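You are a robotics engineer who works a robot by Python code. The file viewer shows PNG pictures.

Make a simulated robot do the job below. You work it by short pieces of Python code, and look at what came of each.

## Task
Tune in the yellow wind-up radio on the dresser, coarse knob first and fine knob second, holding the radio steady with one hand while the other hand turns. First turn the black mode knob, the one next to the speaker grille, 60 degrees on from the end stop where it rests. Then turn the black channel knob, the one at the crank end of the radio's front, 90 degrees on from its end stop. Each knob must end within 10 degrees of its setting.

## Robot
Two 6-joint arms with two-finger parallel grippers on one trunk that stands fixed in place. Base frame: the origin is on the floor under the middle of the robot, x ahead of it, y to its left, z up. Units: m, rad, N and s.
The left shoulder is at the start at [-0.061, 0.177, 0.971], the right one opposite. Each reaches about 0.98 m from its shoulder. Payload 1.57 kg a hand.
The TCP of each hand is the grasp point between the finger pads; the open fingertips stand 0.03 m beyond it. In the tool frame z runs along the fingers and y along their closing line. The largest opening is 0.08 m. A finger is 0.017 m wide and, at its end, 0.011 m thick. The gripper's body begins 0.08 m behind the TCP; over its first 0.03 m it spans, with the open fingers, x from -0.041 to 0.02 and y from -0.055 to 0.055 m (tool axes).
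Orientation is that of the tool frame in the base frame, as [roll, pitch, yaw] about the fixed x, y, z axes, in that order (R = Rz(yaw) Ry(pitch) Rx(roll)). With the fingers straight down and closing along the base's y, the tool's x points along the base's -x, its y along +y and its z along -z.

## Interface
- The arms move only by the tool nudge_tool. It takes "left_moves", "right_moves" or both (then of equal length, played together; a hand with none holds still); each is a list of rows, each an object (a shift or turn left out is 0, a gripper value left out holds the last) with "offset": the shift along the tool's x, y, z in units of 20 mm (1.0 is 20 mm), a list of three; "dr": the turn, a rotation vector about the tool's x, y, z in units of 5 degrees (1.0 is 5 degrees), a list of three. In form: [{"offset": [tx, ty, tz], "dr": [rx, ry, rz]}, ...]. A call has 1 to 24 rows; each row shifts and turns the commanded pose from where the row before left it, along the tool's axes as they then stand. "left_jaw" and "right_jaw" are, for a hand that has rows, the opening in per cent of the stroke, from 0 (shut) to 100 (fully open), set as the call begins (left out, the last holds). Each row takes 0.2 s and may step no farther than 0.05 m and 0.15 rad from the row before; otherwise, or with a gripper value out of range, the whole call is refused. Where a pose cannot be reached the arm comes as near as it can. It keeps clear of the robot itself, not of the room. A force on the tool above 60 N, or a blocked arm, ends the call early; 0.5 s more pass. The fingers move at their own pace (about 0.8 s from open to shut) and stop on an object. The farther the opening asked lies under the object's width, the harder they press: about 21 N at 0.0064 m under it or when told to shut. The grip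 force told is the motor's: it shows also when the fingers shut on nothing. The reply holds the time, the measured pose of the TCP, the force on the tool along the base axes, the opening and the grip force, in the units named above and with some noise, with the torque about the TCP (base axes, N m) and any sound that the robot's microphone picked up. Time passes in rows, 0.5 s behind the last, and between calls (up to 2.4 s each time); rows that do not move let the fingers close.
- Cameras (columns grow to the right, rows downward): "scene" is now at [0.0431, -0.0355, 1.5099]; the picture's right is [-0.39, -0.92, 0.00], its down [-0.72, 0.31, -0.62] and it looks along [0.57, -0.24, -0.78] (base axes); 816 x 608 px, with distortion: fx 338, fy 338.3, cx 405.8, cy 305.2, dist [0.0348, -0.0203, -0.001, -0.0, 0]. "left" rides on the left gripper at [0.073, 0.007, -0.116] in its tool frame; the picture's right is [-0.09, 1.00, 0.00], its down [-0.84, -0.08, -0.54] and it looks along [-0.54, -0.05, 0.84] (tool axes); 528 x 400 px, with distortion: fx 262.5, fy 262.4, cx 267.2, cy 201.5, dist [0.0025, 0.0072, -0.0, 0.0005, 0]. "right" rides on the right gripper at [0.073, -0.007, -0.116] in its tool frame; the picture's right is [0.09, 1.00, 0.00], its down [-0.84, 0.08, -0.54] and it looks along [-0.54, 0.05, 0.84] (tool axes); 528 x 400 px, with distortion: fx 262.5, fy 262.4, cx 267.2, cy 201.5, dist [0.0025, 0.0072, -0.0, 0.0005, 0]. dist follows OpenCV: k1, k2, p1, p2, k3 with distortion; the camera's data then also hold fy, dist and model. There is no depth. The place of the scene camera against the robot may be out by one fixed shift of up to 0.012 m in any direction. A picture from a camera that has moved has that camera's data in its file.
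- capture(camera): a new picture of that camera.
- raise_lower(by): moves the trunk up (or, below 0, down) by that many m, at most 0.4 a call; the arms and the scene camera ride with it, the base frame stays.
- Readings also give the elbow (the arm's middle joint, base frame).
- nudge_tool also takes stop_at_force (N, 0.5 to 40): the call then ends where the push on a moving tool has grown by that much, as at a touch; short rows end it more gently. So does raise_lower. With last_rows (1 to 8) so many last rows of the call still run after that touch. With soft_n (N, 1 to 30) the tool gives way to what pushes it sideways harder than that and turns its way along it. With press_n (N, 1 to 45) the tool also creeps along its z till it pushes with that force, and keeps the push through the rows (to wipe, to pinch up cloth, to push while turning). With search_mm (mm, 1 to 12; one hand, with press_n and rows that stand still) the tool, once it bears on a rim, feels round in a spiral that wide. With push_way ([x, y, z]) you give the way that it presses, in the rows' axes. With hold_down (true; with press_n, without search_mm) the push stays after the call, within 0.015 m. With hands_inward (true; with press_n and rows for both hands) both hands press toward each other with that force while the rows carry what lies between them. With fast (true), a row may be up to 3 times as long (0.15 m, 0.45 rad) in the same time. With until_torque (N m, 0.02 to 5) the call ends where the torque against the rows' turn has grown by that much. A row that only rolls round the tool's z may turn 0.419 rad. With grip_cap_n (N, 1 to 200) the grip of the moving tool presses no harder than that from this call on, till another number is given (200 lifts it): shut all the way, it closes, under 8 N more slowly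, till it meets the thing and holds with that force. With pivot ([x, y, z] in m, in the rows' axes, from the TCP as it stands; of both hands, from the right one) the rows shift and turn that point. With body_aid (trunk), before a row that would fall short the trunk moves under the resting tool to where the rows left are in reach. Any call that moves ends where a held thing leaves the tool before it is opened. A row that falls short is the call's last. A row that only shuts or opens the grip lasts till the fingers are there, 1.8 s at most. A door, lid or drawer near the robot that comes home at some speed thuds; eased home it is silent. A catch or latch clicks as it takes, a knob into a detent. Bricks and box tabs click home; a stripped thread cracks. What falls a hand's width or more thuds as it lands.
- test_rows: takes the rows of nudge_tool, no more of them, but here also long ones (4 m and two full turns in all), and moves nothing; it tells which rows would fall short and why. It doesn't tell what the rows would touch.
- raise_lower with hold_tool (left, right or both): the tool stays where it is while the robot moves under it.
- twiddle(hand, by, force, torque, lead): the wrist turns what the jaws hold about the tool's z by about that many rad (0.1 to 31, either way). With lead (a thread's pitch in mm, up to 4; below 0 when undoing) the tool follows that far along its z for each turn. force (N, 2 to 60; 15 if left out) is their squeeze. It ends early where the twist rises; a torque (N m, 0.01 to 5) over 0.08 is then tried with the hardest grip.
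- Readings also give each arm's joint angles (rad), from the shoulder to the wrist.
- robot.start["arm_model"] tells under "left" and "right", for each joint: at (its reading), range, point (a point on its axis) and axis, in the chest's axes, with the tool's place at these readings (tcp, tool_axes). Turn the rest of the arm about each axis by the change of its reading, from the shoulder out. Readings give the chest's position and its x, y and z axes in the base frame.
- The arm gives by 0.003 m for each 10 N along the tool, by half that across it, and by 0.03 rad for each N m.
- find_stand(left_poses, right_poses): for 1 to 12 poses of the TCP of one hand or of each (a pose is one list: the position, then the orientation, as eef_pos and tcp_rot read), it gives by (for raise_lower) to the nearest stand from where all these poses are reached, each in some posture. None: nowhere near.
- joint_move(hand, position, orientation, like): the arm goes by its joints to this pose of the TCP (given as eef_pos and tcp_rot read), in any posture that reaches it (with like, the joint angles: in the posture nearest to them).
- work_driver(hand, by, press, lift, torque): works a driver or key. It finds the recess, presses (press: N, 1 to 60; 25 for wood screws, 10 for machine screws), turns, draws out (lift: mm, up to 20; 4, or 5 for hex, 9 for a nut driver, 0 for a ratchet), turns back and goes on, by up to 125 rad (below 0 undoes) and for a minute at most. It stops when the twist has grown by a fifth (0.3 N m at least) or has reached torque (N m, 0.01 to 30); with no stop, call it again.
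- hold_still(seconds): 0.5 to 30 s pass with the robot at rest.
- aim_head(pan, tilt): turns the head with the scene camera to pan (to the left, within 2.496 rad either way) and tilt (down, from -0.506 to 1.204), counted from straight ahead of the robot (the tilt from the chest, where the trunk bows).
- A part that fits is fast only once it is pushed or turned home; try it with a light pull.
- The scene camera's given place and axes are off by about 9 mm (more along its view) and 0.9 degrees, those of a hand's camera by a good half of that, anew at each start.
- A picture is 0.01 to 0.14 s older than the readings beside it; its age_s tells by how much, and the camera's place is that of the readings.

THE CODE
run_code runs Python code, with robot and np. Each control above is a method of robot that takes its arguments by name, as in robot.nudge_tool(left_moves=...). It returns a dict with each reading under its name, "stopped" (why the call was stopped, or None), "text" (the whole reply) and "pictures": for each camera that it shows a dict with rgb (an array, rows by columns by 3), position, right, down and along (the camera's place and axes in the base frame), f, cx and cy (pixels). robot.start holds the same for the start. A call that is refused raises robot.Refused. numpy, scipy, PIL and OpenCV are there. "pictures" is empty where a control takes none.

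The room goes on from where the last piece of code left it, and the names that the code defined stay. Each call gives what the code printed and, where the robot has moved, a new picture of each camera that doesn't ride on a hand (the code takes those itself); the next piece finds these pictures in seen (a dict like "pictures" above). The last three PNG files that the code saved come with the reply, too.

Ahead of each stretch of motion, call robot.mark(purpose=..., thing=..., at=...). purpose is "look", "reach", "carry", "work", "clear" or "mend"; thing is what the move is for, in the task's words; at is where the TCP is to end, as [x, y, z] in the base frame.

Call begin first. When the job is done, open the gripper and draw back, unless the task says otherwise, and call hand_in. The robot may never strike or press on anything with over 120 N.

Request:
begin()

```text
The code runs in /workdir/runs/start0.
time: 0.0
left_eef_pos: [0.5522, 0.1614, 1.1377]
left_tcp_rot: [3.141, -0.001, 3.141]
left_ft_force: [-0.2, -0.4, -0.6]
left_wrist_torque: [0.04, -0.01, -0.02]
left_grip_width: 0.0802
left_gripper_force: 0.0
left_joint angles: [-0.03, 0.616, 0.0, 0.894, -0.005, 1.414, 0.03]
left_elbow: [0.1764, 0.17, 1.2157]
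right_eef_pos: [0.4865, -0.3206, 1.1558]
right_tcp_rot: [3.14, 0.0, -3.141]
right_ft_force: [-0.1, -0.1, 0.1]
right_wrist_torque: [-0.03, -0.01, 0.0]
right_grip_width: 0.0798
right_gripper_force: 0.1
right_joint angles: [0.293, 0.386, 0.0, 1.016, 0.045, 1.419, -0.297]
right_elbow: [0.1101, -0.213, 1.2648]
trunk travel left (down, up): [-0.255, 0.073]
chest position: [-0.0903, 0.0006, 0.9766]
chest axes: [[0.9876, 0.0, -0.1569], [0.0, 1.0, 0.0], [0.1569, 0.0, 0.9876]]
head pan, tilt: [-0.401, 0.901]
at 0 s; pictures: scene
```

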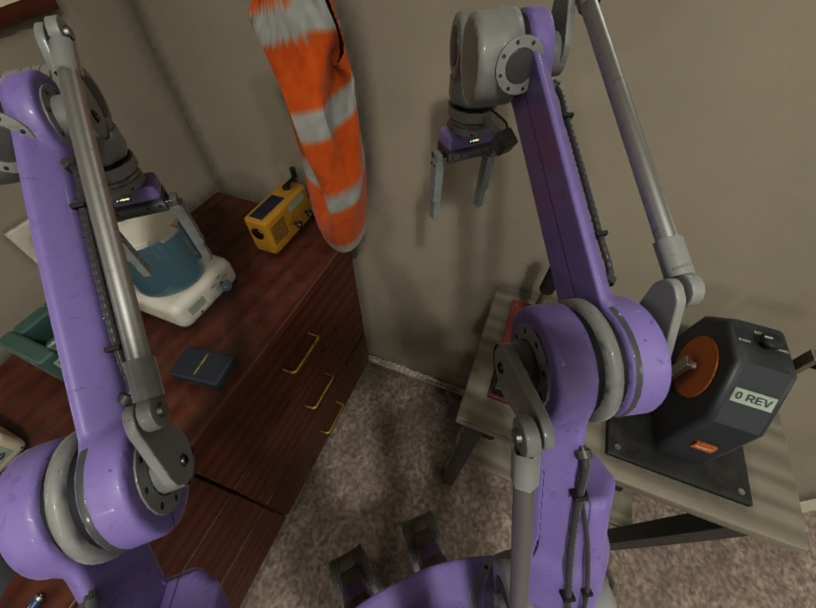

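```python
from PIL import Image
import cv2
print(robot.start.keys())
print(robot.start['arm_model'])
def save(p,name,crop=None,s=1):
    im=Image.fromarray(p['rgb'])
    if crop: im=im.crop(crop)
    if s!=1: im=im.resize((int(im.width*s),int(im.height*s)),Image.LANCZOS)
    im.save(name)
S0=robot.capture(camera='scene')['pictures']['scene']
print({k:v for k,v in S0.items() if k!='rgb'})
save(S0,'s0.png',(200,130,380,290),5)
L0=robot.capture(camera='left')['pictures']['left']; save(L0,'l0.png',s=2)
R0=robot.capture(camera='right')['pictures']['right']; save(R0,'r0.png',s=2)
for p in (L0,R0): print({k:v for k,v in p.items() if k!='rgb'})
```

```text
dict_keys(['stopped', 'text', 'time', 'left_eef_pos', 'left_tcp_rot', 'left_ft_force', 'left_wrist_torque', 'left_grip_width', 'left_gripper_force', 'left_joint angles', 'left_elbow', 'right_eef_pos', 'right_tcp_rot', 'right_ft_force', 'right_wrist_torque', 'right_grip_width', 'right_gripper_force', 'right_joint angles', 'right_elbow', 'trunk travel left (down, up)', 'chest position', 'chest axes', 'head pan, tilt', 'pictures', 'arm_model'])
{'left': {'at': [-0.0295, 0.61593, 0.0, 0.89431, -0.00471, 1.41319, 0.02985], 'range': [[-2.25147, 2.25147], [-0.90757, 1.46608], [0.0, 0.0], [0.48869, 2.9147], [-2.86234, 2.86234], [-2.00713, 2.00713], [-3.00197, 3.00197]], 'point': [[0.03, 0.1766, -0.1619], [0.03, 0.1766, 0.0], [0.0895, 0.1748, 0.084], [0.2282, 0.1707, 0.2801], [0.4751, 0.1635, 0.4785], [0.5751, 0.1605, 0.4785], [0.5853, 0.1605, 0.4143]], 'axis': [[0.0, 0.0, 1.0], [0.0, 0.0, 0.0], [0.0, 0.0, 0.0], [0.0, 0.0, 0.0], [-0.9996, 0.0294, 0.0], [0.0294, 0.9996, 0.0047], [-0.157, 0.0, 0.9876]], 'slides': [False, False, False, False, False, False, False], 'tcp': [0.6096, 0.1605, 0.2612], 'tool_axes': [[-0.9876, 0.0, -0.157], [0.0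, 1.0, 0.0], [0.157, 0.0, -0.9876]]}, 'right': {'at': [0.29339, 0.38502, 0.0, 1.01578, 0.04608, 1.41983, -0.29688], 'range': [[-2.25147, 2.25147], [-0.90757, 1.46608], [0.0, 0.0], [0.48869, 2.9147], [-2.86234, 2.86234], [-2.00713, 2.00713], [-3.00197, 3.00197]], 'point': [[0.03, -0.1766, -0.1619], [0.03, -0.1766, 0.0], [0.067, -0.1877, 0.0954], [0.1534, -0.2138, 0.3181], [0.4111, -0.2917, 0.485], [0.5069, -0.3206, 0.485], [0.5171, -0.3206, 0.4208]], 'axis': [[0.0, 0.0, -1.0], [0.0, 0.0, 0.0], [0.0, 0.0, 0.0], [0.0, 0.0, 0.0], [0.9573, -0.2892, 0.0], [0.2889, 0.9562, 0.046], [0.1571, 0.0001, -0.9876]], 'slides': [False, False, False, False, False, False, False], 'tcp': [0.5414, -0.3206, 0.2678], 'tool_axes': [[-0.9876, 0.0, -0.1571], [0.0, 1.0, 0.0001], [0.1571, 0.0001, -0.9876]]}}
{'position': array([ 0.0431, -0.0355,  1.5099]), 'right': array([-0.3901, -0.9208,  0.    ]), 'down': array([-0.7216,  0.3057, -0.6211]), 'along': array([ 0.5719, -0.2423, -0.7837]), 'f': 338.0, 'cx': 405.8, 'cy': 305.2, 'fy': 338.3, 'dist': array([ 0.0348, -0.0203, -0.001 , -0.    ,  0.    ]), 'model': 'radial', 'age_s': 0.024}
{'position': array([0.4783, 0.1673, 1.2547]), 'right': array([9.240e-02, 9.957e-01, 9.000e-04]), 'down': array([ 0.8365, -0.0782,  0.5424]), 'along': array([ 0.5401, -0.0493, -0.8401]), 'f': 262.5, 'cx': 267.2, 'cy': 201.5, 'fy': 262.4, 'dist': array([ 0.0025,  0.0072, -0.    ,  0.0005,  0.    ]), 'model': 'radial', 'age_s': 0.028}
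{'position': array([ 0.4132, -0.3282,  1.2719]), 'right': array([-9.210e-02,  9.958e-01, -2.000e-04]), 'down': array([0.8368, 0.0776, 0.542 ]), 'along': array([ 0.5397,  0.0498, -0.8404]), 'f': 262.5, 'cx': 267.2, 'cy': 201.5, 'fy': 262.4, 'dist': array([ 0.0025,  0.0072, -0.    ,  0.0005,  0.    ]), 'model': 'radial', 'age_s': 0.04}
at 0 s; pictures: s0.png, l0.png, r0.png
```

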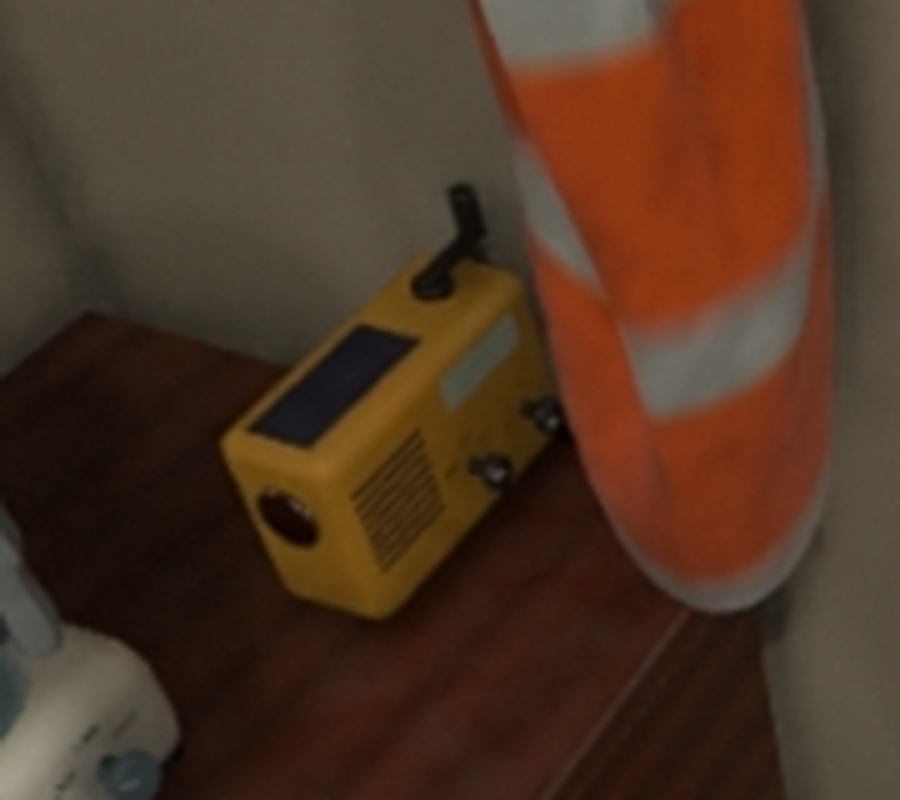

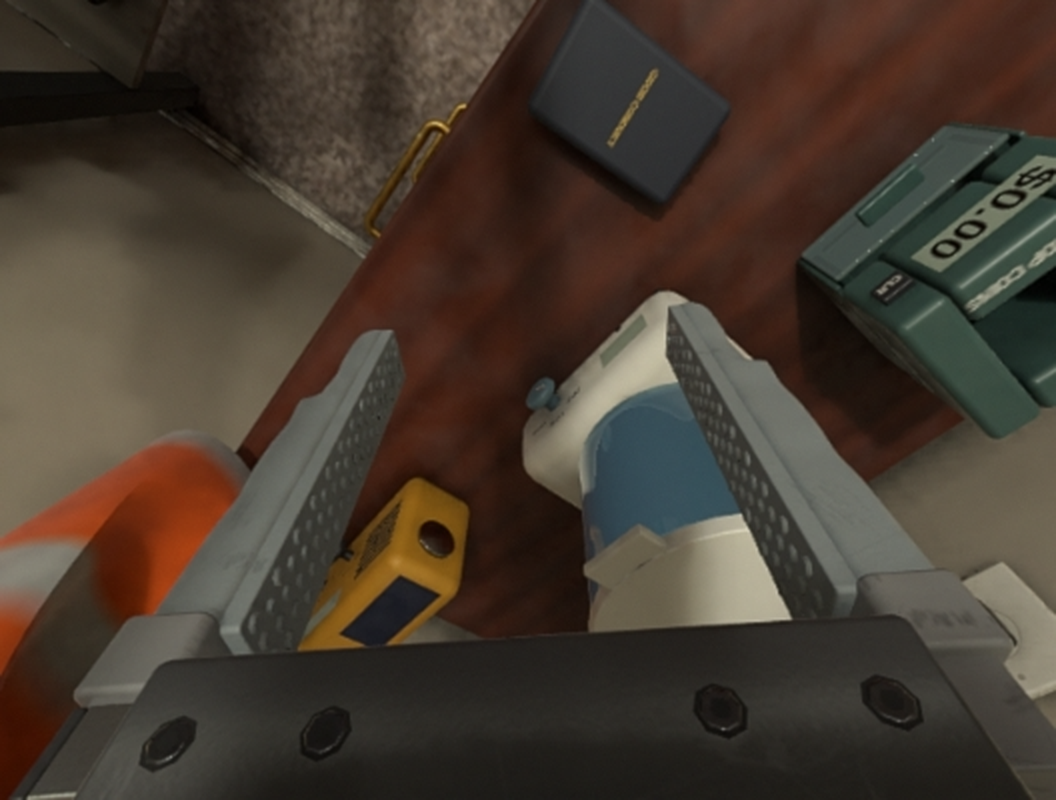

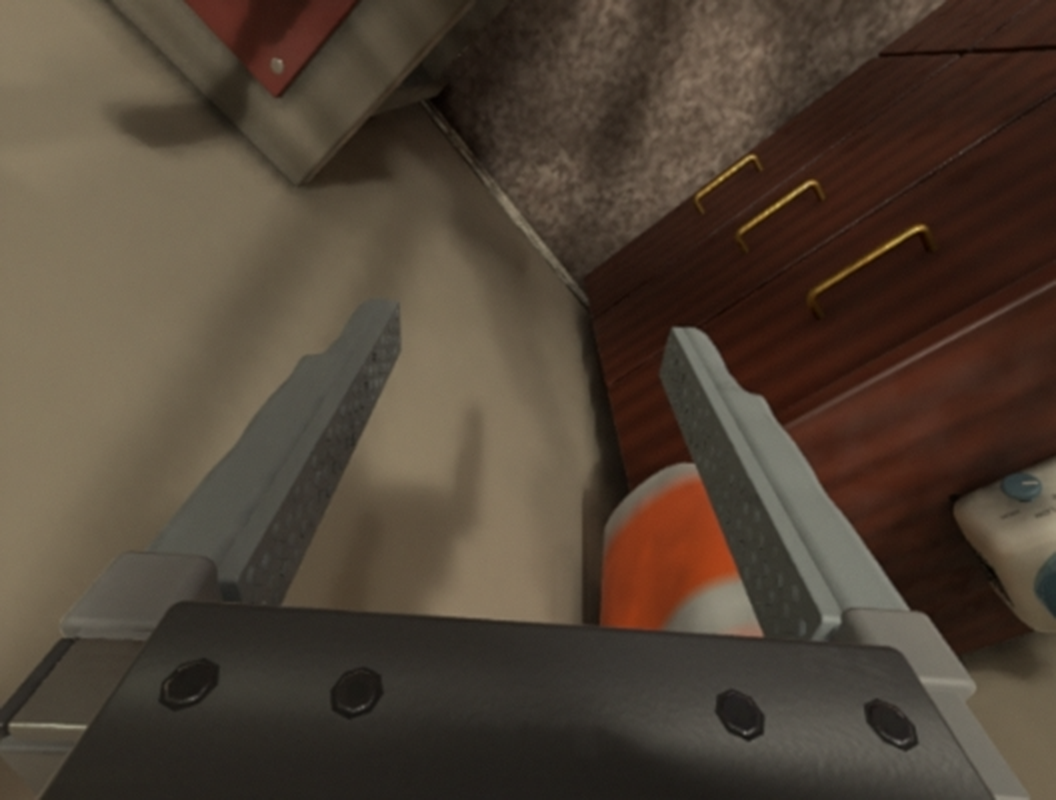

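```python
from scipy.spatial.transform import Rotation as Rot
np.set_printoptions(precision=4,suppress=True)
def K(p): return np.array([[p['f'],0,p['cx']],[0,p['fy'],p['cy']],[0,0,1]])
def Rc(p): return np.array([p['right'],p['down'],p['along']]).T
def ray(p,uv):
    n=cv2.undistortPoints(np.array([[uv]],float),K(p),np.array(p['dist']))[0,0]
    d=Rc(p)@np.array([n[0],n[1],1]); return np.array(p['position']),d/np.linalg.norm(d)
def proj(p,X):
    X=np.atleast_2d(np.array(X,float)); c=(X-p['position'])@Rc(p)
    return cv2.projectPoints(c,np.zeros(3),np.zeros(3),K(p),np.array(p['dist']))[0][:,0]
def tri(*obs):
    A=np.zeros((3,3));b=np.zeros(3);rs=[ray(*o) for o in obs]
    for o,d in rs:
        M=np.eye(3)-np.outer(d,d);A+=M;b+=M@o
    X=np.linalg.solve(A,b)
    return X,[round(float(np.linalg.norm(np.cross(X-o,d))),4) for o,d in rs]
def onz(p,uv,z):
    o,d=ray(p,uv); return o+d*(z-o[2])/d[2]
def sc(u,v): return (200+(u+.5)/5-.5,130+(v+.5)/5-.5)
def h(u,v): return ((u+.5)/2-.5,(v+.5)/2-.5)
print('lens',tri((S0,sc(288,517)),(L0,h(436,538))))
print('panel FL',tri((S0,sc(308,447)),(L0,h(402,575))))
print('panel BL',tri((S0,sc(245,430)),(L0,h(440,596))))
print('panel FR',tri((S0,sc(419,340)),(L0,h(341,635))))
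print('bottom FL',tri((S0,sc(380,618)),(L0,h(416,478))))
print('blender knob',tri((S0,sc(128,778)),(L0,h(541,392)),(R0,h(1022,487))))
print('handle',tri((S0,(318,337)),(L0,h(372,232)),(R0,h(812,298))))
print('handle',tri((S0,(294,373)),(L0,h(432,124)),(R0,h(924,230))))
print('floor corner',tri((S0,(369,358)),(R0,h(587,300))))
print('vest bottom',tri((S0,(343,250)),(L0,h(195,435)),(R0,h(670,468))))
save(S0,'s1.png',(60,100,460,420),2.5)
```

```text
lens (array([0.8161, 0.0487, 0.9402]), [0.0054, 0.0054])
panel FL (array([0.819 , 0.0262, 0.9752]), [0.0051, 0.0051])
panel BL (array([0.8463, 0.0527, 0.9753]), [0.004, 0.004])
panel FR (array([ 0.8854, -0.0421,  0.979 ]), [0.0035, 0.0035])
bottom FL (array([0.795 , 0.0244, 0.8818]), [0.0045, 0.0045])
blender knob (array([0.6991, 0.1495, 0.9048]), [0.0059, 0.0059, 0.0015])
handle (array([ 0.6014, -0.0085,  0.7282]), [0.0048, 0.0035, 0.0029])
handle (array([0.5161, 0.0712, 0.7352]), [0.003, 0.0036, 0.0008])
floor corner (array([ 0.8406, -0.1762,  0.1331]), [0.0136, 0.0136])
vest bottom (array([ 0.7332, -0.1574,  0.878 ]), [0.0147, 0.007, 0.0096])
at 0 s; pictures: s1.png
```

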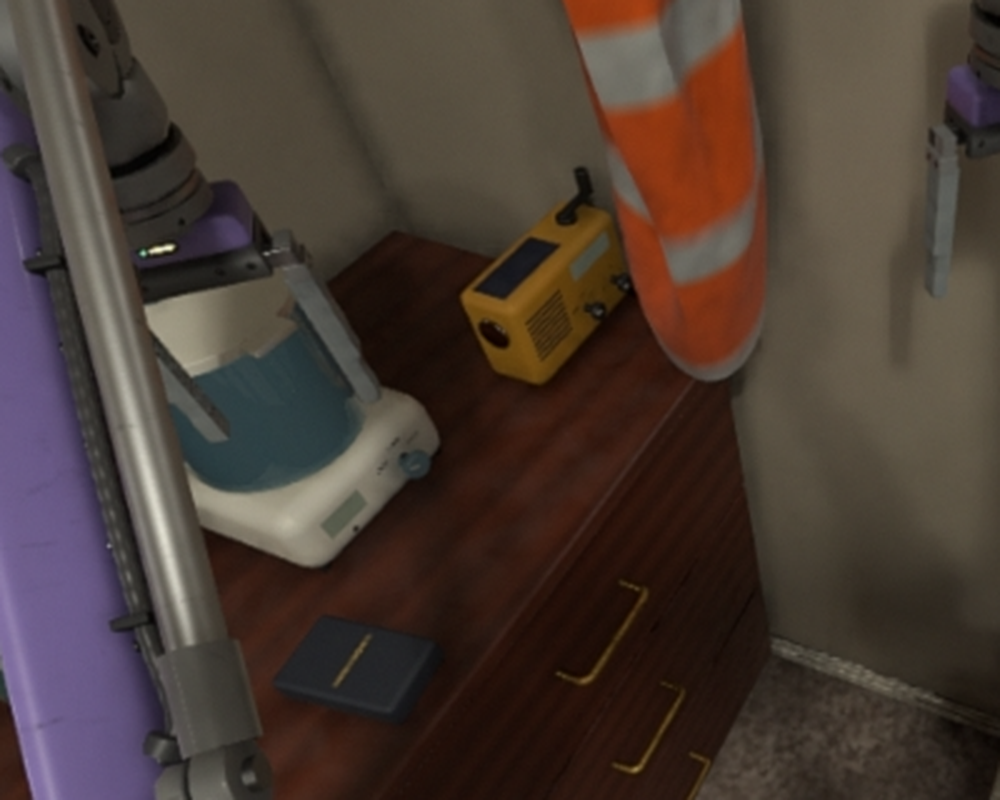

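```python
def s1(u,v): return (60+(u+.5)/2.5-.5,100+(v+.5)/2.5-.5)
print('baseboard',onz(S0,s1(775,655),0),onz(S0,s1(998,732),0))
print('baseboard R',onz(R0,h(587,297),0),onz(R0,h(430,100),0))
print('baseboard L',onz(L0,h(180,110),0),onz(L0,h(365,238),0))
z=0.875
print('edge',[onz(S0,s1(*p),z) for p in [(695,380),(540,580),(390,780)]])
print('edge R',[onz(R0,h(*p),z) for p in [(790,425),(1050,285)]])
print('edge L',[onz(L0,h(*p),z) for p in [(535,2),(370,255),(245,445)]])
print('back corner',onz(S0,s1(397,231),z),onz(S0,s1(490,258),z))
print('radio bottom',[onz(S0,sc(*p),z) for p in [(297,597),(380,618),(560,440)]])
print('radio top',[onz(S0,sc(*p),0.975) for p in [(222,440),(325,468),(520,280),(425,255)]])
Image.fromarray(np.clip((S0['rgb']/255.)**0.6*255,0,255).astype(np.uint8)).crop((180,0,560,400)).resize((950,1000),Image.LANCZOS).save('s2.png')
```

```text
baseboard [ 0.8821 -0.1938  0.    ] [ 0.563  -0.5281  0.    ]
baseboard R [ 0.896  -0.1504  0.    ] [ 0.4959 -0.5419  0.    ]
baseboard L [ 0.4922 -0.5748  0.    ] [ 0.7842 -0.263   0.    ]
edge [array([ 0.7505, -0.1331,  0.875 ]), array([0.5504, 0.067 , 0.875 ]), array([0.4094, 0.2021, 0.875 ])]
edge R [array([ 0.6699, -0.0682,  0.875 ]), array([0.5219, 0.084 , 0.875 ])]
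edge L [array([0.4488, 0.1704, 0.875 ]), array([0.5832, 0.0374, 0.875 ]), array([ 0.7426, -0.1206,  0.875 ])]
back corner [1.1664 0.1414 0.875 ] [1.0625 0.0404 0.875 ]
radio bottom [array([0.8436, 0.0619, 0.875 ]), array([0.8095, 0.0232, 0.875 ]), array([ 0.9244, -0.1024,  0.875 ])]
radio top [array([0.85 , 0.064, 0.975]), array([0.8079, 0.0202, 0.975 ]), array([ 0.9338, -0.1046,  0.975 ]), array([ 0.9784, -0.0609,  0.975 ])]
at 0 s; pictures: s2.png
```

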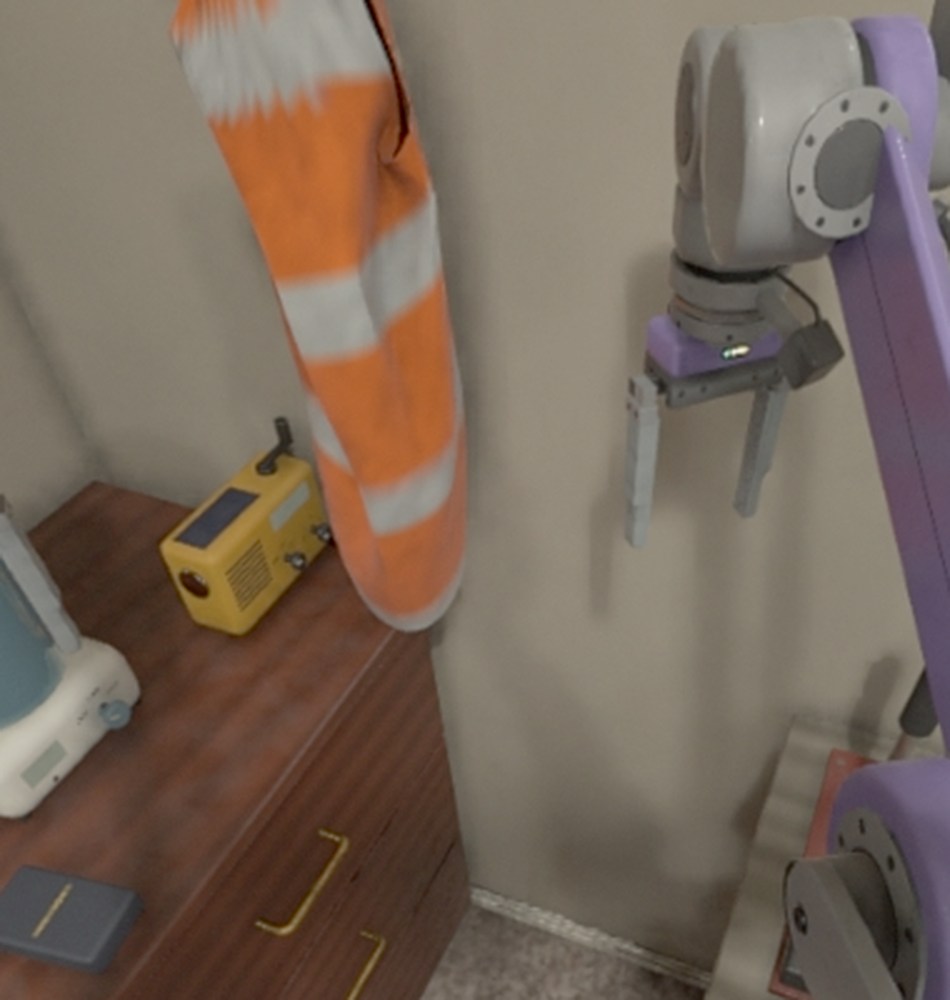

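```python
A=np.array([1,-1,0])/2**.5; B=np.array([1,1,0])/2**.5; Z=np.array([0,0,1.])
M=np.array([A,B,Z])
def room(X): return np.array(X)@M.T
def base(q): return np.array(q)@M
for p in (S0,L0,R0): print(room(p['position']))
def showray(p,uv,zs=(1.2,1.1,1.05,1.0,0.95,0.9,0.85)):
    print(uv,[tuple(np.round(room(onz(p,uv,z)),3)) for z in zs])
def showray(p,uv,zs=(1.1,1.05,1.0,0.95,0.9,0.85,0.8)):
    print(np.round(uv),' '.join('(%.3f %.3f %.2f)'%tuple(room(onz(p,uv,z))) for z in zs))
print('scene')
for uv in [(309,190),(316,220),(330,246),(345,252),(358,246),(365,228),(367,190)]: showray(S0,uv)
print('left')
for uv in [(0,540),(100,475),(160,437),(195,432),(225,443),(250,475)]: showray(L0,h(*uv))
print('right')
for uv in [(602,620),(606,530),(630,490),(665,467),(695,463)]: showray(R0,h(*uv))
def gam(p,name,crop,s,g=0.6):
    im=Image.fromarray(np.clip((p['rgb']/255.)**g*255,0,255).astype(np.uint8)).crop(crop)
    im.resize((int(im.width*s),int(im.height*s)),Image.LANCZOS).save(name)
gam(L0,'l1.png',(0,150,260,400),4)
gam(R0,'r1.png',(230,120,480,350),4)
```

```text
[0.0556 0.0054 1.5099]
[0.2199 0.4565 1.2547]
[0.5242 0.0601 1.2719]
scene
[309 190] (0.566 0.431 1.10) (0.628 0.483 1.05) (0.691 0.535 1.00) (0.753 0.587 0.95) (0.815 0.639 0.90) (0.877 0.691 0.85) (0.940 0.743 0.80)
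[316 220] (0.485 0.366 1.10) (0.538 0.409 1.05) (0.590 0.453 1.00) (0.643 0.497 0.95) (0.695 0.541 0.90) (0.747 0.585 0.85) (0.800 0.629 0.80)
[330 246] (0.431 0.304 1.10) (0.477 0.340 1.05) (0.523 0.377 1.00) (0.568 0.413 0.95) (0.614 0.449 0.90) (0.660 0.486 0.85) (0.706 0.522 0.80)
[345 252] (0.427 0.271 1.10) (0.473 0.304 1.05) (0.518 0.336 1.00) (0.563 0.369 0.95) (0.609 0.401 0.90) (0.654 0.434 0.85) (0.699 0.466 0.80)
[358 246] (0.450 0.257 1.10) (0.498 0.288 1.05) (0.546 0.319 1.00) (0.594 0.350 0.95) (0.642 0.380 0.90) (0.690 0.411 0.85) (0.738 0.442 0.80)
[365 228] (0.500 0.268 1.10) (0.554 0.300 1.05) (0.608 0.332 1.00) (0.662 0.364 0.95) (0.716 0.396 0.90) (0.770 0.428 0.85) (0.825 0.460 0.80)
[367 190] (0.613 0.319 1.10) (0.680 0.357 1.05) (0.748 0.395 1.00) (0.816 0.434 0.95) (0.884 0.472 0.90) (0.952 0.510 0.85) (1.020 0.548 0.80)
left
[ -0. 270.] (0.491 0.392 1.10) (0.578 0.371 1.05) (0.666 0.351 1.00) (0.753 0.330 0.95) (0.841 0.309 0.90) (0.928 0.288 0.85) (1.016 0.268 0.80)
[ 50. 237.] (0.428 0.413 1.10) (0.495 0.399 1.05) (0.562 0.385 1.00) (0.630 0.371 0.95) (0.697 0.357 0.90) (0.764 0.343 0.85) (0.831 0.329 0.80)
[ 80. 218.] (0.395 0.424 1.10) (0.452 0.414 1.05) (0.508 0.404 1.00) (0.565 0.393 0.95) (0.622 0.383 0.90) (0.678 0.373 0.85) (0.735 0.362 0.80)
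[ 97. 216.] (0.385 0.433 1.10) (0.438 0.426 1.05) (0.491 0.418 1.00) (0.545 0.411 0.95) (0.598 0.403 0.90) (0.651 0.396 0.85) (0.705 0.388 0.80)
[112. 221.] (0.383 0.444 1.10) (0.435 0.440 1.05) (0.488 0.435 1.00) (0.541 0.431 0.95) (0.593 0.427 0.90) (0.646 0.423 0.85) (0.699 0.419 0.80)
[125. 237.] (0.392 0.457 1.10) (0.447 0.457 1.05) (0.503 0.457 1.00) (0.558 0.458 0.95) (0.614 0.458 0.90) (0.669 0.458 0.85) (0.725 0.458 0.80)
right
[301. 310.] (0.655 0.273 1.10) (0.693 0.335 1.05) (0.731 0.397 1.00) (0.769 0.459 0.95) (0.807 0.521 0.90) (0.845 0.583 0.85) (0.883 0.645 0.80)
[303. 265.] (0.614 0.220 1.10) (0.640 0.266 1.05) (0.667 0.313 1.00) (0.693 0.359 0.95) (0.719 0.405 0.90) (0.745 0.452 0.85) (0.771 0.498 0.80)
[315. 245.] (0.592 0.206 1.10) (0.612 0.249 1.05) (0.631 0.291 1.00) (0.651 0.334 0.95) (0.671 0.377 0.90) (0.690 0.419 0.85) (0.710 0.462 0.80)
[332. 233.] (0.573 0.205 1.10) (0.587 0.247 1.05) (0.602 0.289 1.00) (0.616 0.331 0.95) (0.630 0.374 0.90) (0.644 0.416 0.85) (0.659 0.458 0.80)
[347. 231.] (0.562 0.211 1.10) (0.573 0.255 1.05) (0.585 0.299 1.00) (0.596 0.343 0.95) (0.607 0.387 0.90) (0.618 0.431 0.85) (0.629 0.475 0.80)
at 0 s; pictures: l1.png, r1.png
```

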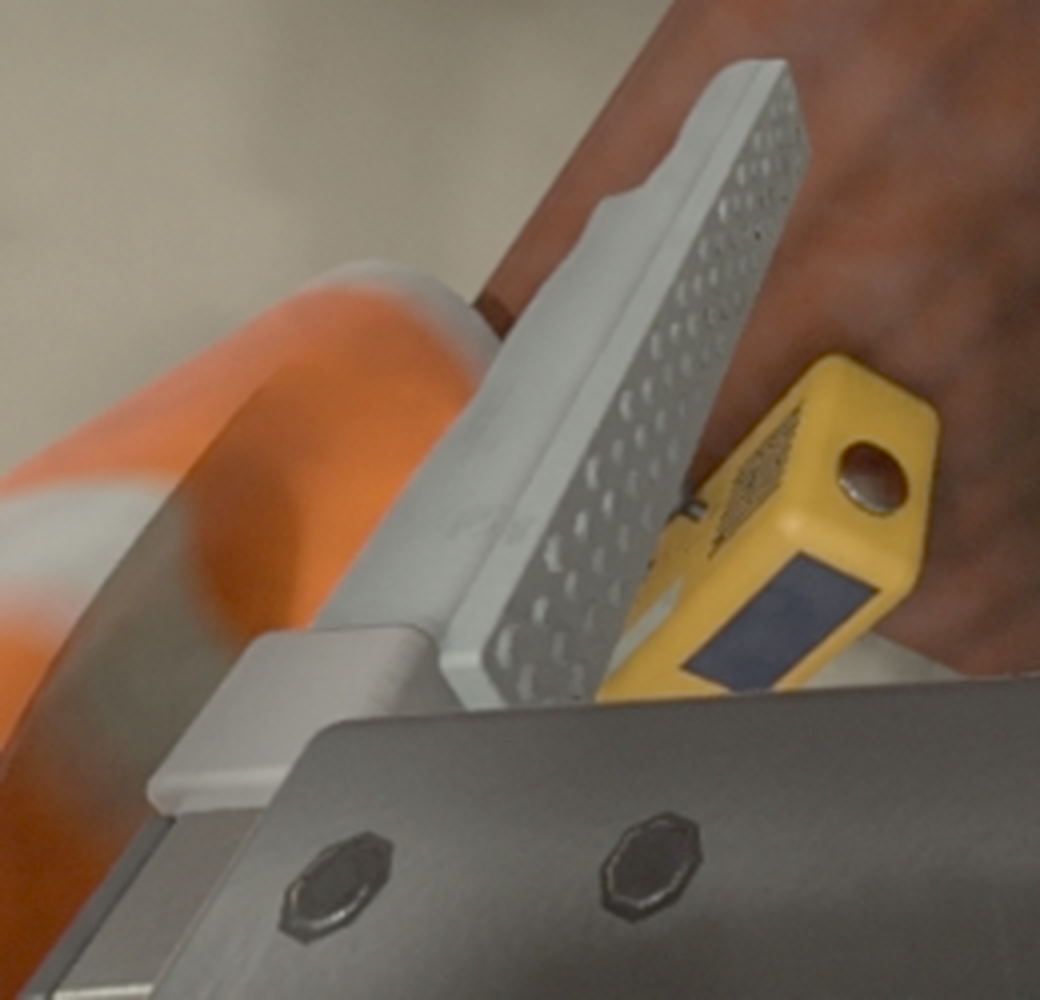

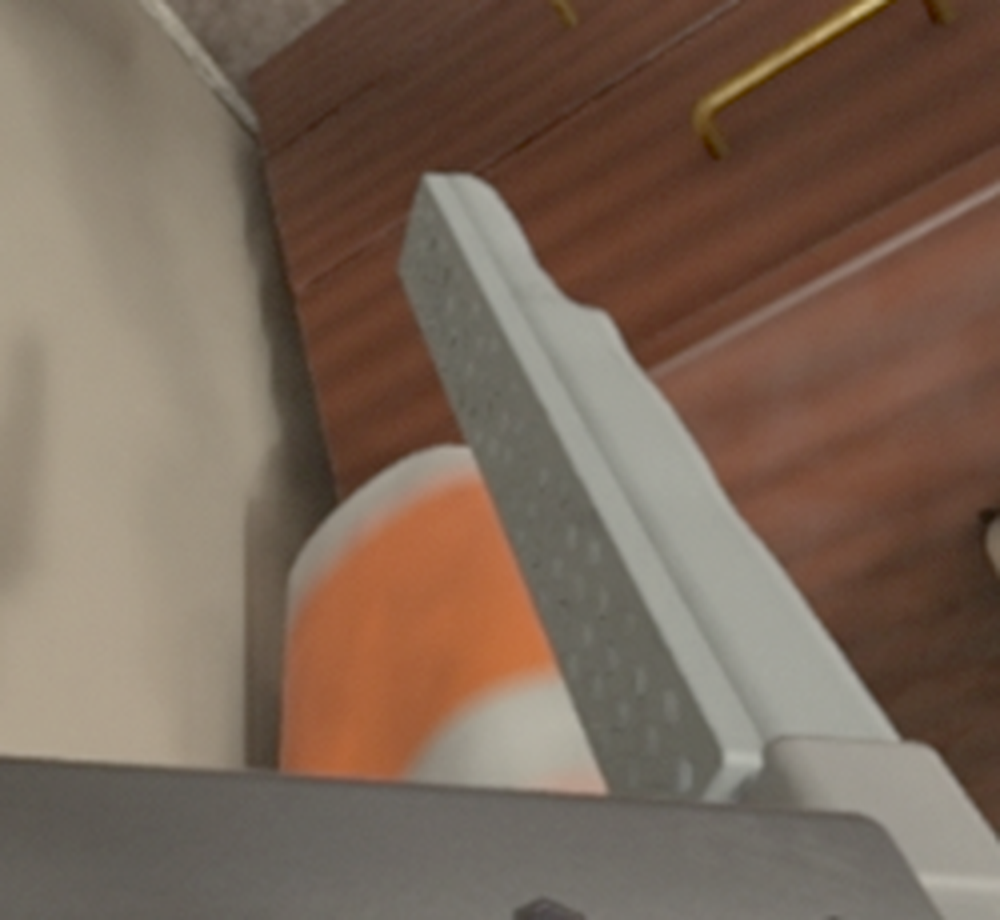

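```python
robot.mark(purpose='look',thing='yellow wind-up radio',at=[0.85,-0.03,0.93])
r=robot.aim_head(pan=-0.1,tilt=0.42)
print(r['text'])
S1=robot.capture(camera='scene')['pictures']['scene']
print({k:v for k,v in S1.items() if k!='rgb'})
gam(S1,'s3.png',(280,100,560,460),3,0.7)
```

```text
time: 1.3
left_eef_pos: [0.5521, 0.1614, 1.1377]
left_tcp_rot: [3.141, -0.001, 3.141]
left_ft_force: [0.2, -0.3, 0.2]
left_wrist_torque: [-0.02, -0.01, 0.0]
left_grip_width: 0.0802
left_gripper_force: 0.1
left_joint angles: [-0.03, 0.616, 0.0, 0.894, -0.005, 1.414, 0.03]
left_elbow: [0.1764, 0.17, 1.2157]
right_eef_pos: [0.4865, -0.3206, 1.1558]
right_tcp_rot: [3.14, 0.0, -3.141]
right_ft_force: [0.6, 0.2, -0.1]
right_wrist_torque: [0.01, 0.01, -0.01]
right_grip_width: 0.0798
right_gripper_force: 0.0
right_joint angles: [0.293, 0.386, 0.0, 1.016, 0.045, 1.421, -0.297]
right_elbow: [0.1101, -0.213, 1.2648]
trunk travel left (down, up): [-0.255, 0.073]
chest position: [-0.0903, 0.0006, 0.9766]
chest axes: [[0.9876, 0.0, -0.1569], [0.0, 1.0, 0.0], [0.1569, 0.0, 0.9876]]
head pan, tilt: [-0.101, 0.421]
{'position': array([ 0.0738, -0.0116,  1.5602]), 'right': array([-0.1012, -0.9949,  0.    ]), 'down': array([-0.4069,  0.0414, -0.9125]), 'along': array([ 0.9078, -0.0923, -0.409 ]), 'f': 338.0, 'cx': 405.8, 'cy': 305.2, 'fy': 338.3, 'dist': array([ 0.0348, -0.0203, -0.001 , -0.    ,  0.    ]), 'model': 'radial', 'age_s': 0.05}
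at 1 s; pictures: scene, s3.png
```

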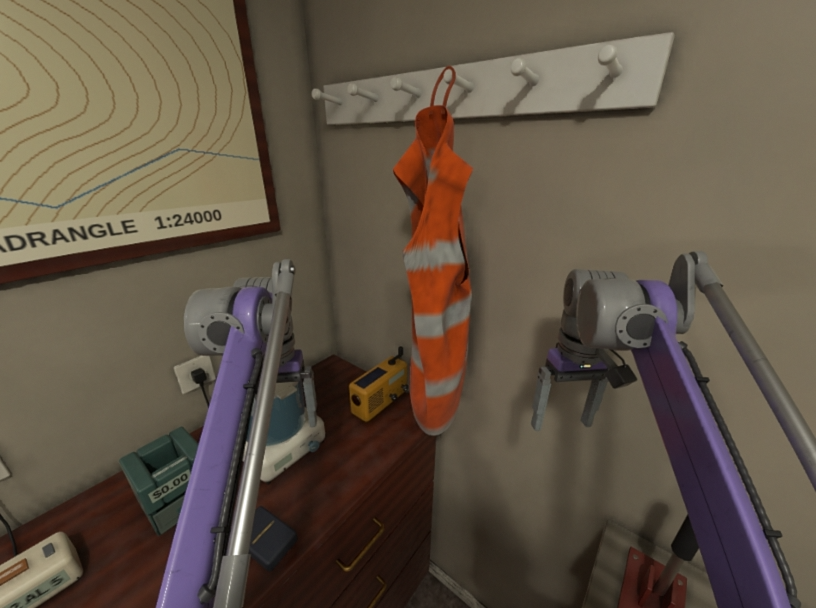

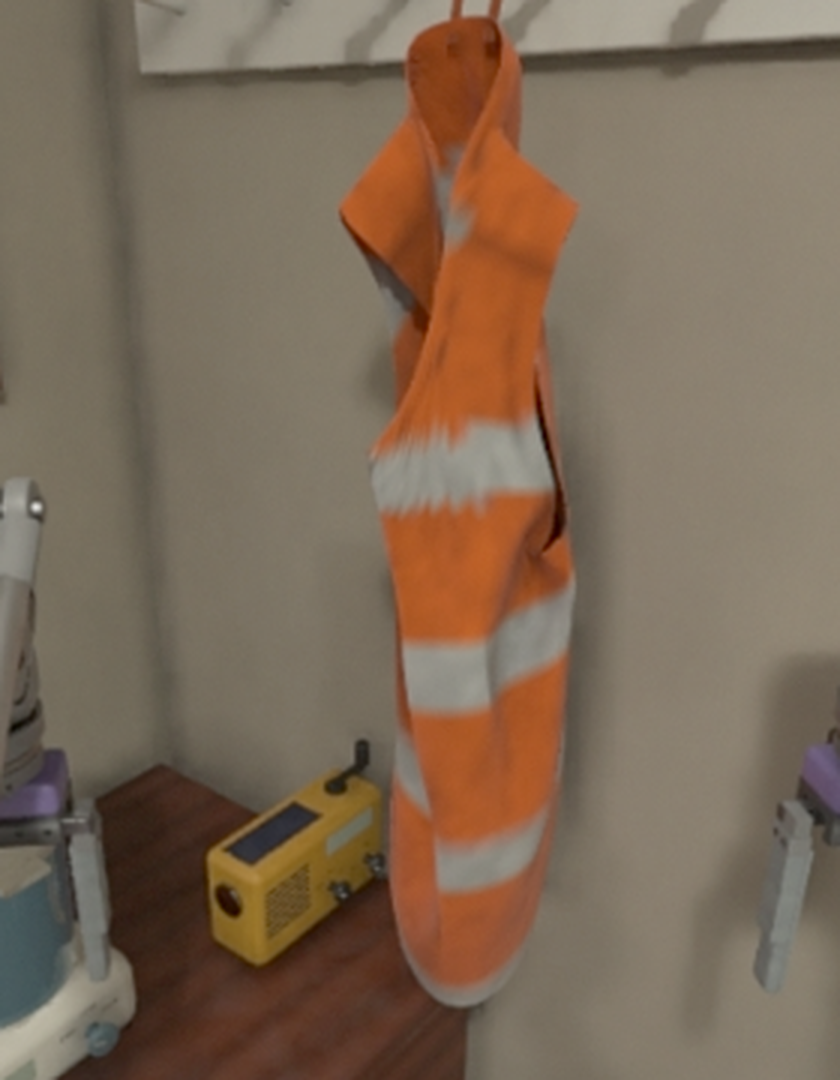

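```python
def frame(z,y):
    z=np.array(z,float);z/=np.linalg.norm(z);y=np.array(y,float);y-=z*(y@z);y/=np.linalg.norm(y)
    return np.array([np.cross(y,z),y,z]).T
def pose(p,R): return [float(v) for v in list(p)+list(Rot.from_matrix(R).as_euler('xyz'))]
def yawv(deg): 
    t=np.radians(deg); return np.array([np.cos(t),np.sin(t),0])
def toolR(yaw,pitch,roll=0):
    # fingers heading yaw (base), pitched down by pitch; roll 0: tool x down (camera under/behind), 180: camera on top
    hd=yawv(yaw);t=np.radians(pitch)
    z=hd*np.cos(t)-Z*np.sin(t)
    return frame(z,yawv(yaw+90))@Rot.from_euler('z',roll,degrees=True).as_matrix()
print(toolR(0,90))
import warnings; warnings.simplefilter('ignore')
for th in (20,35,45,60,75,90):
    r=robot.find_stand(left_poses=[pose(base([0.58,0.612,0.955]),toolR(-45,th))])
    print('L',th,{k:v for k,v in r.items() if k in('by','text')})
for k in (0.635,0.69):
  for th in (0,10,20):
    r=robot.find_stand(right_poses=[pose(base([k,0.545,0.905]),toolR(45,th,180))])
    print('R',k,th,{k:v for k,v in r.items() if k in('by','text')})
```

```text
[[-1.  0.  0.]
 [ 0.  1.  0.]
 [-0.  0. -1.]]
L 20 {'text': 'by: None', 'by': None}
L 35 {'text': 'by: None', 'by': None}
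L 45 {'text': 'by: None', 'by': None}
L 60 {'text': 'by: None', 'by': None}
L 75 {'text': 'by: None', 'by': None}
L 90 {'text': 'by: None', 'by': None}
R 0.635 0 {'text': 'by: None', 'by': None}
R 0.635 10 {'text': 'by: None', 'by': None}
R 0.635 20 {'text': 'by: None', 'by': None}
R 0.69 0 {'text': 'by: None', 'by': None}
R 0.69 10 {'text': 'by: None', 'by': None}
R 0.69 20 {'text': 'by: None', 'by': None}
at 1 s; pictures: scene
```

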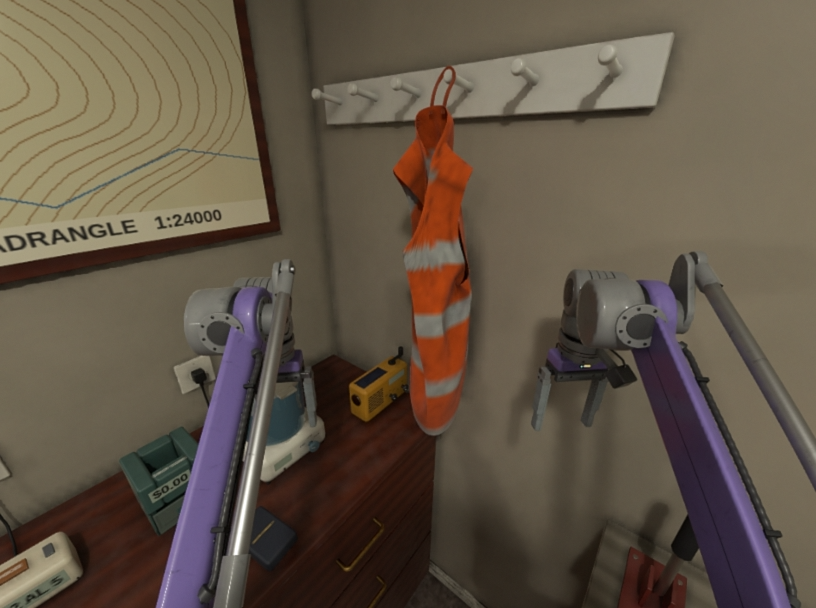

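```python
import time
t0=time.time()
def fs(l=None,r=None):
    kw={}
    if l: kw['left_poses']=l
    if r: kw['right_poses']=r
    return robot.find_stand(**kw)['by']
for zw in (0.85,0.95,1.05,1.15):
    lo,hi=0.6,0.95;b=None
    R=toolR(0,30)
    for i in range(6):
        m=(lo+hi)/2
        by=fs(l=[pose(np.array([m,0.177,zw])+0.22*R[:,2],R)])
        if by is None: hi=m
        else: lo=m;b=by
    print(zw,lo,b,time.time()-t0)
```

```text
0.85 0.6492187500000001 0.0 0.6213681697845459
0.95 0.6546875000000001 0.0 1.1753754615783691
1.05 0.6546875000000001 0.0 1.9005866050720215
1.15 0.6328125 0.0 2.489457368850708
at 1 s; pictures: scene
```

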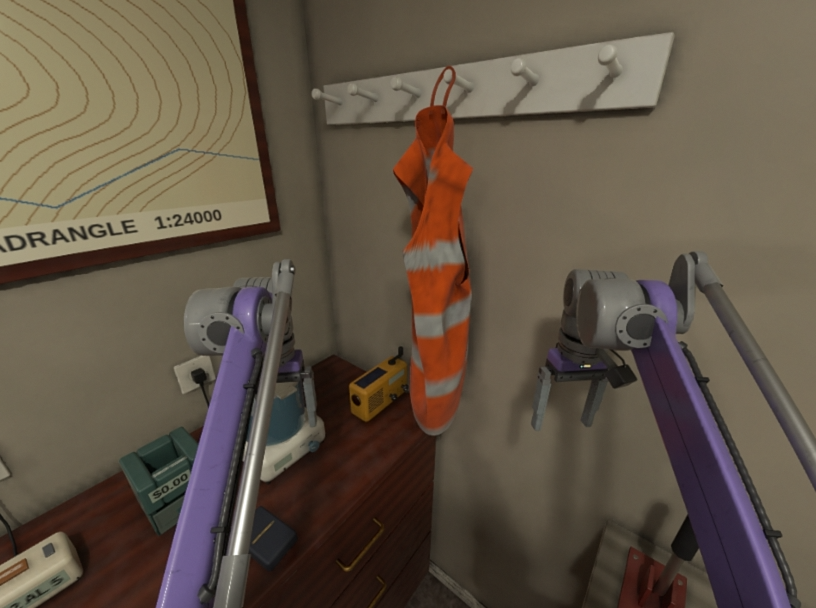

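```python
R=toolR(0,30)
for zw in (0.4,0.5,0.6,0.7,0.8,0.9,1.0,1.1,1.2,1.3):
    print(zw,[fs(l=[pose(np.array([m,0.177,zw])+0.22*R[:,2],R)]) for m in (0.6,0.63,0.66,0.68,0.7,0.73,0.76,0.8,0.85,0.9)])
def cur(hand,r): return np.array(r[hand+'_eef_pos']),Rot.from_euler('xyz',r[hand+'_tcp_rot']).as_matrix()
def rows_from(poses):
    rows=[]
    for (p0,R0_),(p1,R1_) in zip(poses[:-1],poses[1:]):
        rows.append({'offset':[float(v) for v in R0_.T@(p1-p0)/0.02],'dr':[float(v) for v in np.degrees(Rot.from_matrix(R0_.T@R1_).as_rotvec())/5]})
    return rows
def interp(P0,P1,n):
    rv=Rot.from_matrix(P0[1].T@P1[1]).as_rotvec()
    return [(P0[0]+(P1[0]-P0[0])*t,P0[1]@Rot.from_rotvec(rv*t).as_matrix()) for t in np.linspace(0,1,n+1)]
PL=cur('left',robot.start);PR=cur('right',robot.start)
r=robot.test_rows(left_moves=rows_from(interp(PL,(base([0.58,0.612,0.955]),toolR(-45,30)),20)));print(r['text'])
r=robot.test_rows(right_moves=rows_from(interp(PR,(base([0.69,0.545,0.905]),toolR(45,0,0)),20)));print(r['text'])
print(r.keys())
```

```text
0.4 [None, None, None, None, None, None, None, None, None, None]
0.5 [-0.2, None, None, None, None, None, None, None, None, None]
0.6 [-0.2, -0.2, None, None, None, None, None, None, None, None]
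0.7 [-0.2, -0.2, None, None, None, None, None, None, None, None]
0.8 [-0.2, -0.2, None, None, None, None, None, None, None, None]
0.9 [0.0, 0.0, None, None, None, None, None, None, None, None]
1.0 [0.0, 0.0, None, None, None, None, None, None, None, None]
1.1 [0.0, 0.0, None, None, None, None, None, None, None, None]
1.2 [0.0, None, None, None, None, None, None, None, None, None]
1.3 [None, None, None, None, None, None, None, None, None, None]
left hand would fall short: row 19, 20 (row 19: the arm is stretched; short by 0.019 m and 0.052 rad; the last pose is in reach with the trunk moved by 0.05 m; with body_aid the robot looks for a place from which the rows are in reach)
right hand would fall short: row 20 (row 20: joint 2 at its end (1 is at the shoulder); short by 0.027 m and 0.087 rad; no clear posture reaches the last pose from here; with body_aid the robot looks for a place from which the rows are in reach)
dict_keys(['stopped', 'text', 'right hand would fall short', 'pictures'])
at 1 s; pictures: scene
```

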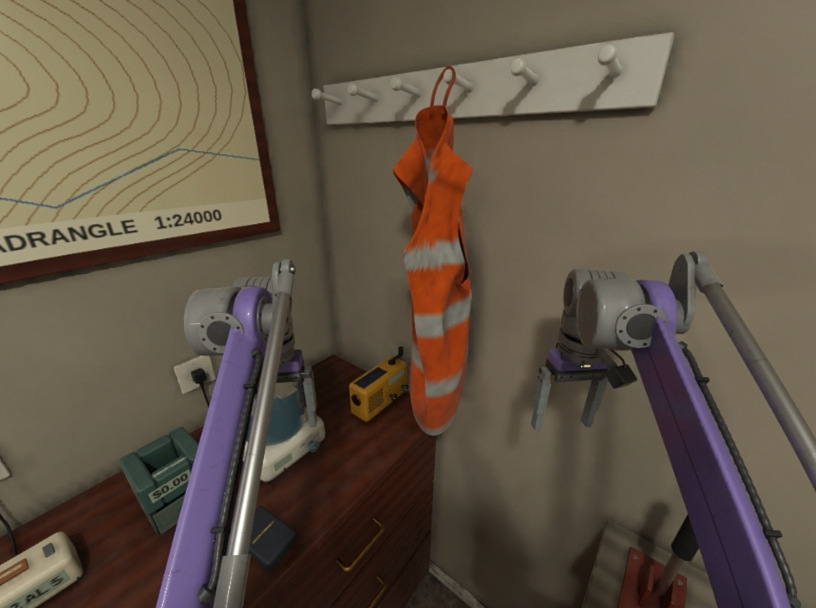

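```python
def avg(cam,n=6):
    ps=[robot.capture(camera=cam)['pictures'][cam] for i in range(n)]
    p=dict(ps[-1]);p['rgb']=np.mean([q['rgb'].astype(float) for q in ps],0).round().astype(np.uint8)
    return p
S1=avg('scene');L0=avg('left');R0=avg('right')
gam(L0,'l1.png',(160,130,420,330),4,0.7)
gam(S1,'s3.png',(230,330,430,490),5,0.7)
gam(S0,'s1.png',(100,180,300,340),5,0.7)
```

```text
at 1 s; pictures: l1.png, s3.png, s1.png
```

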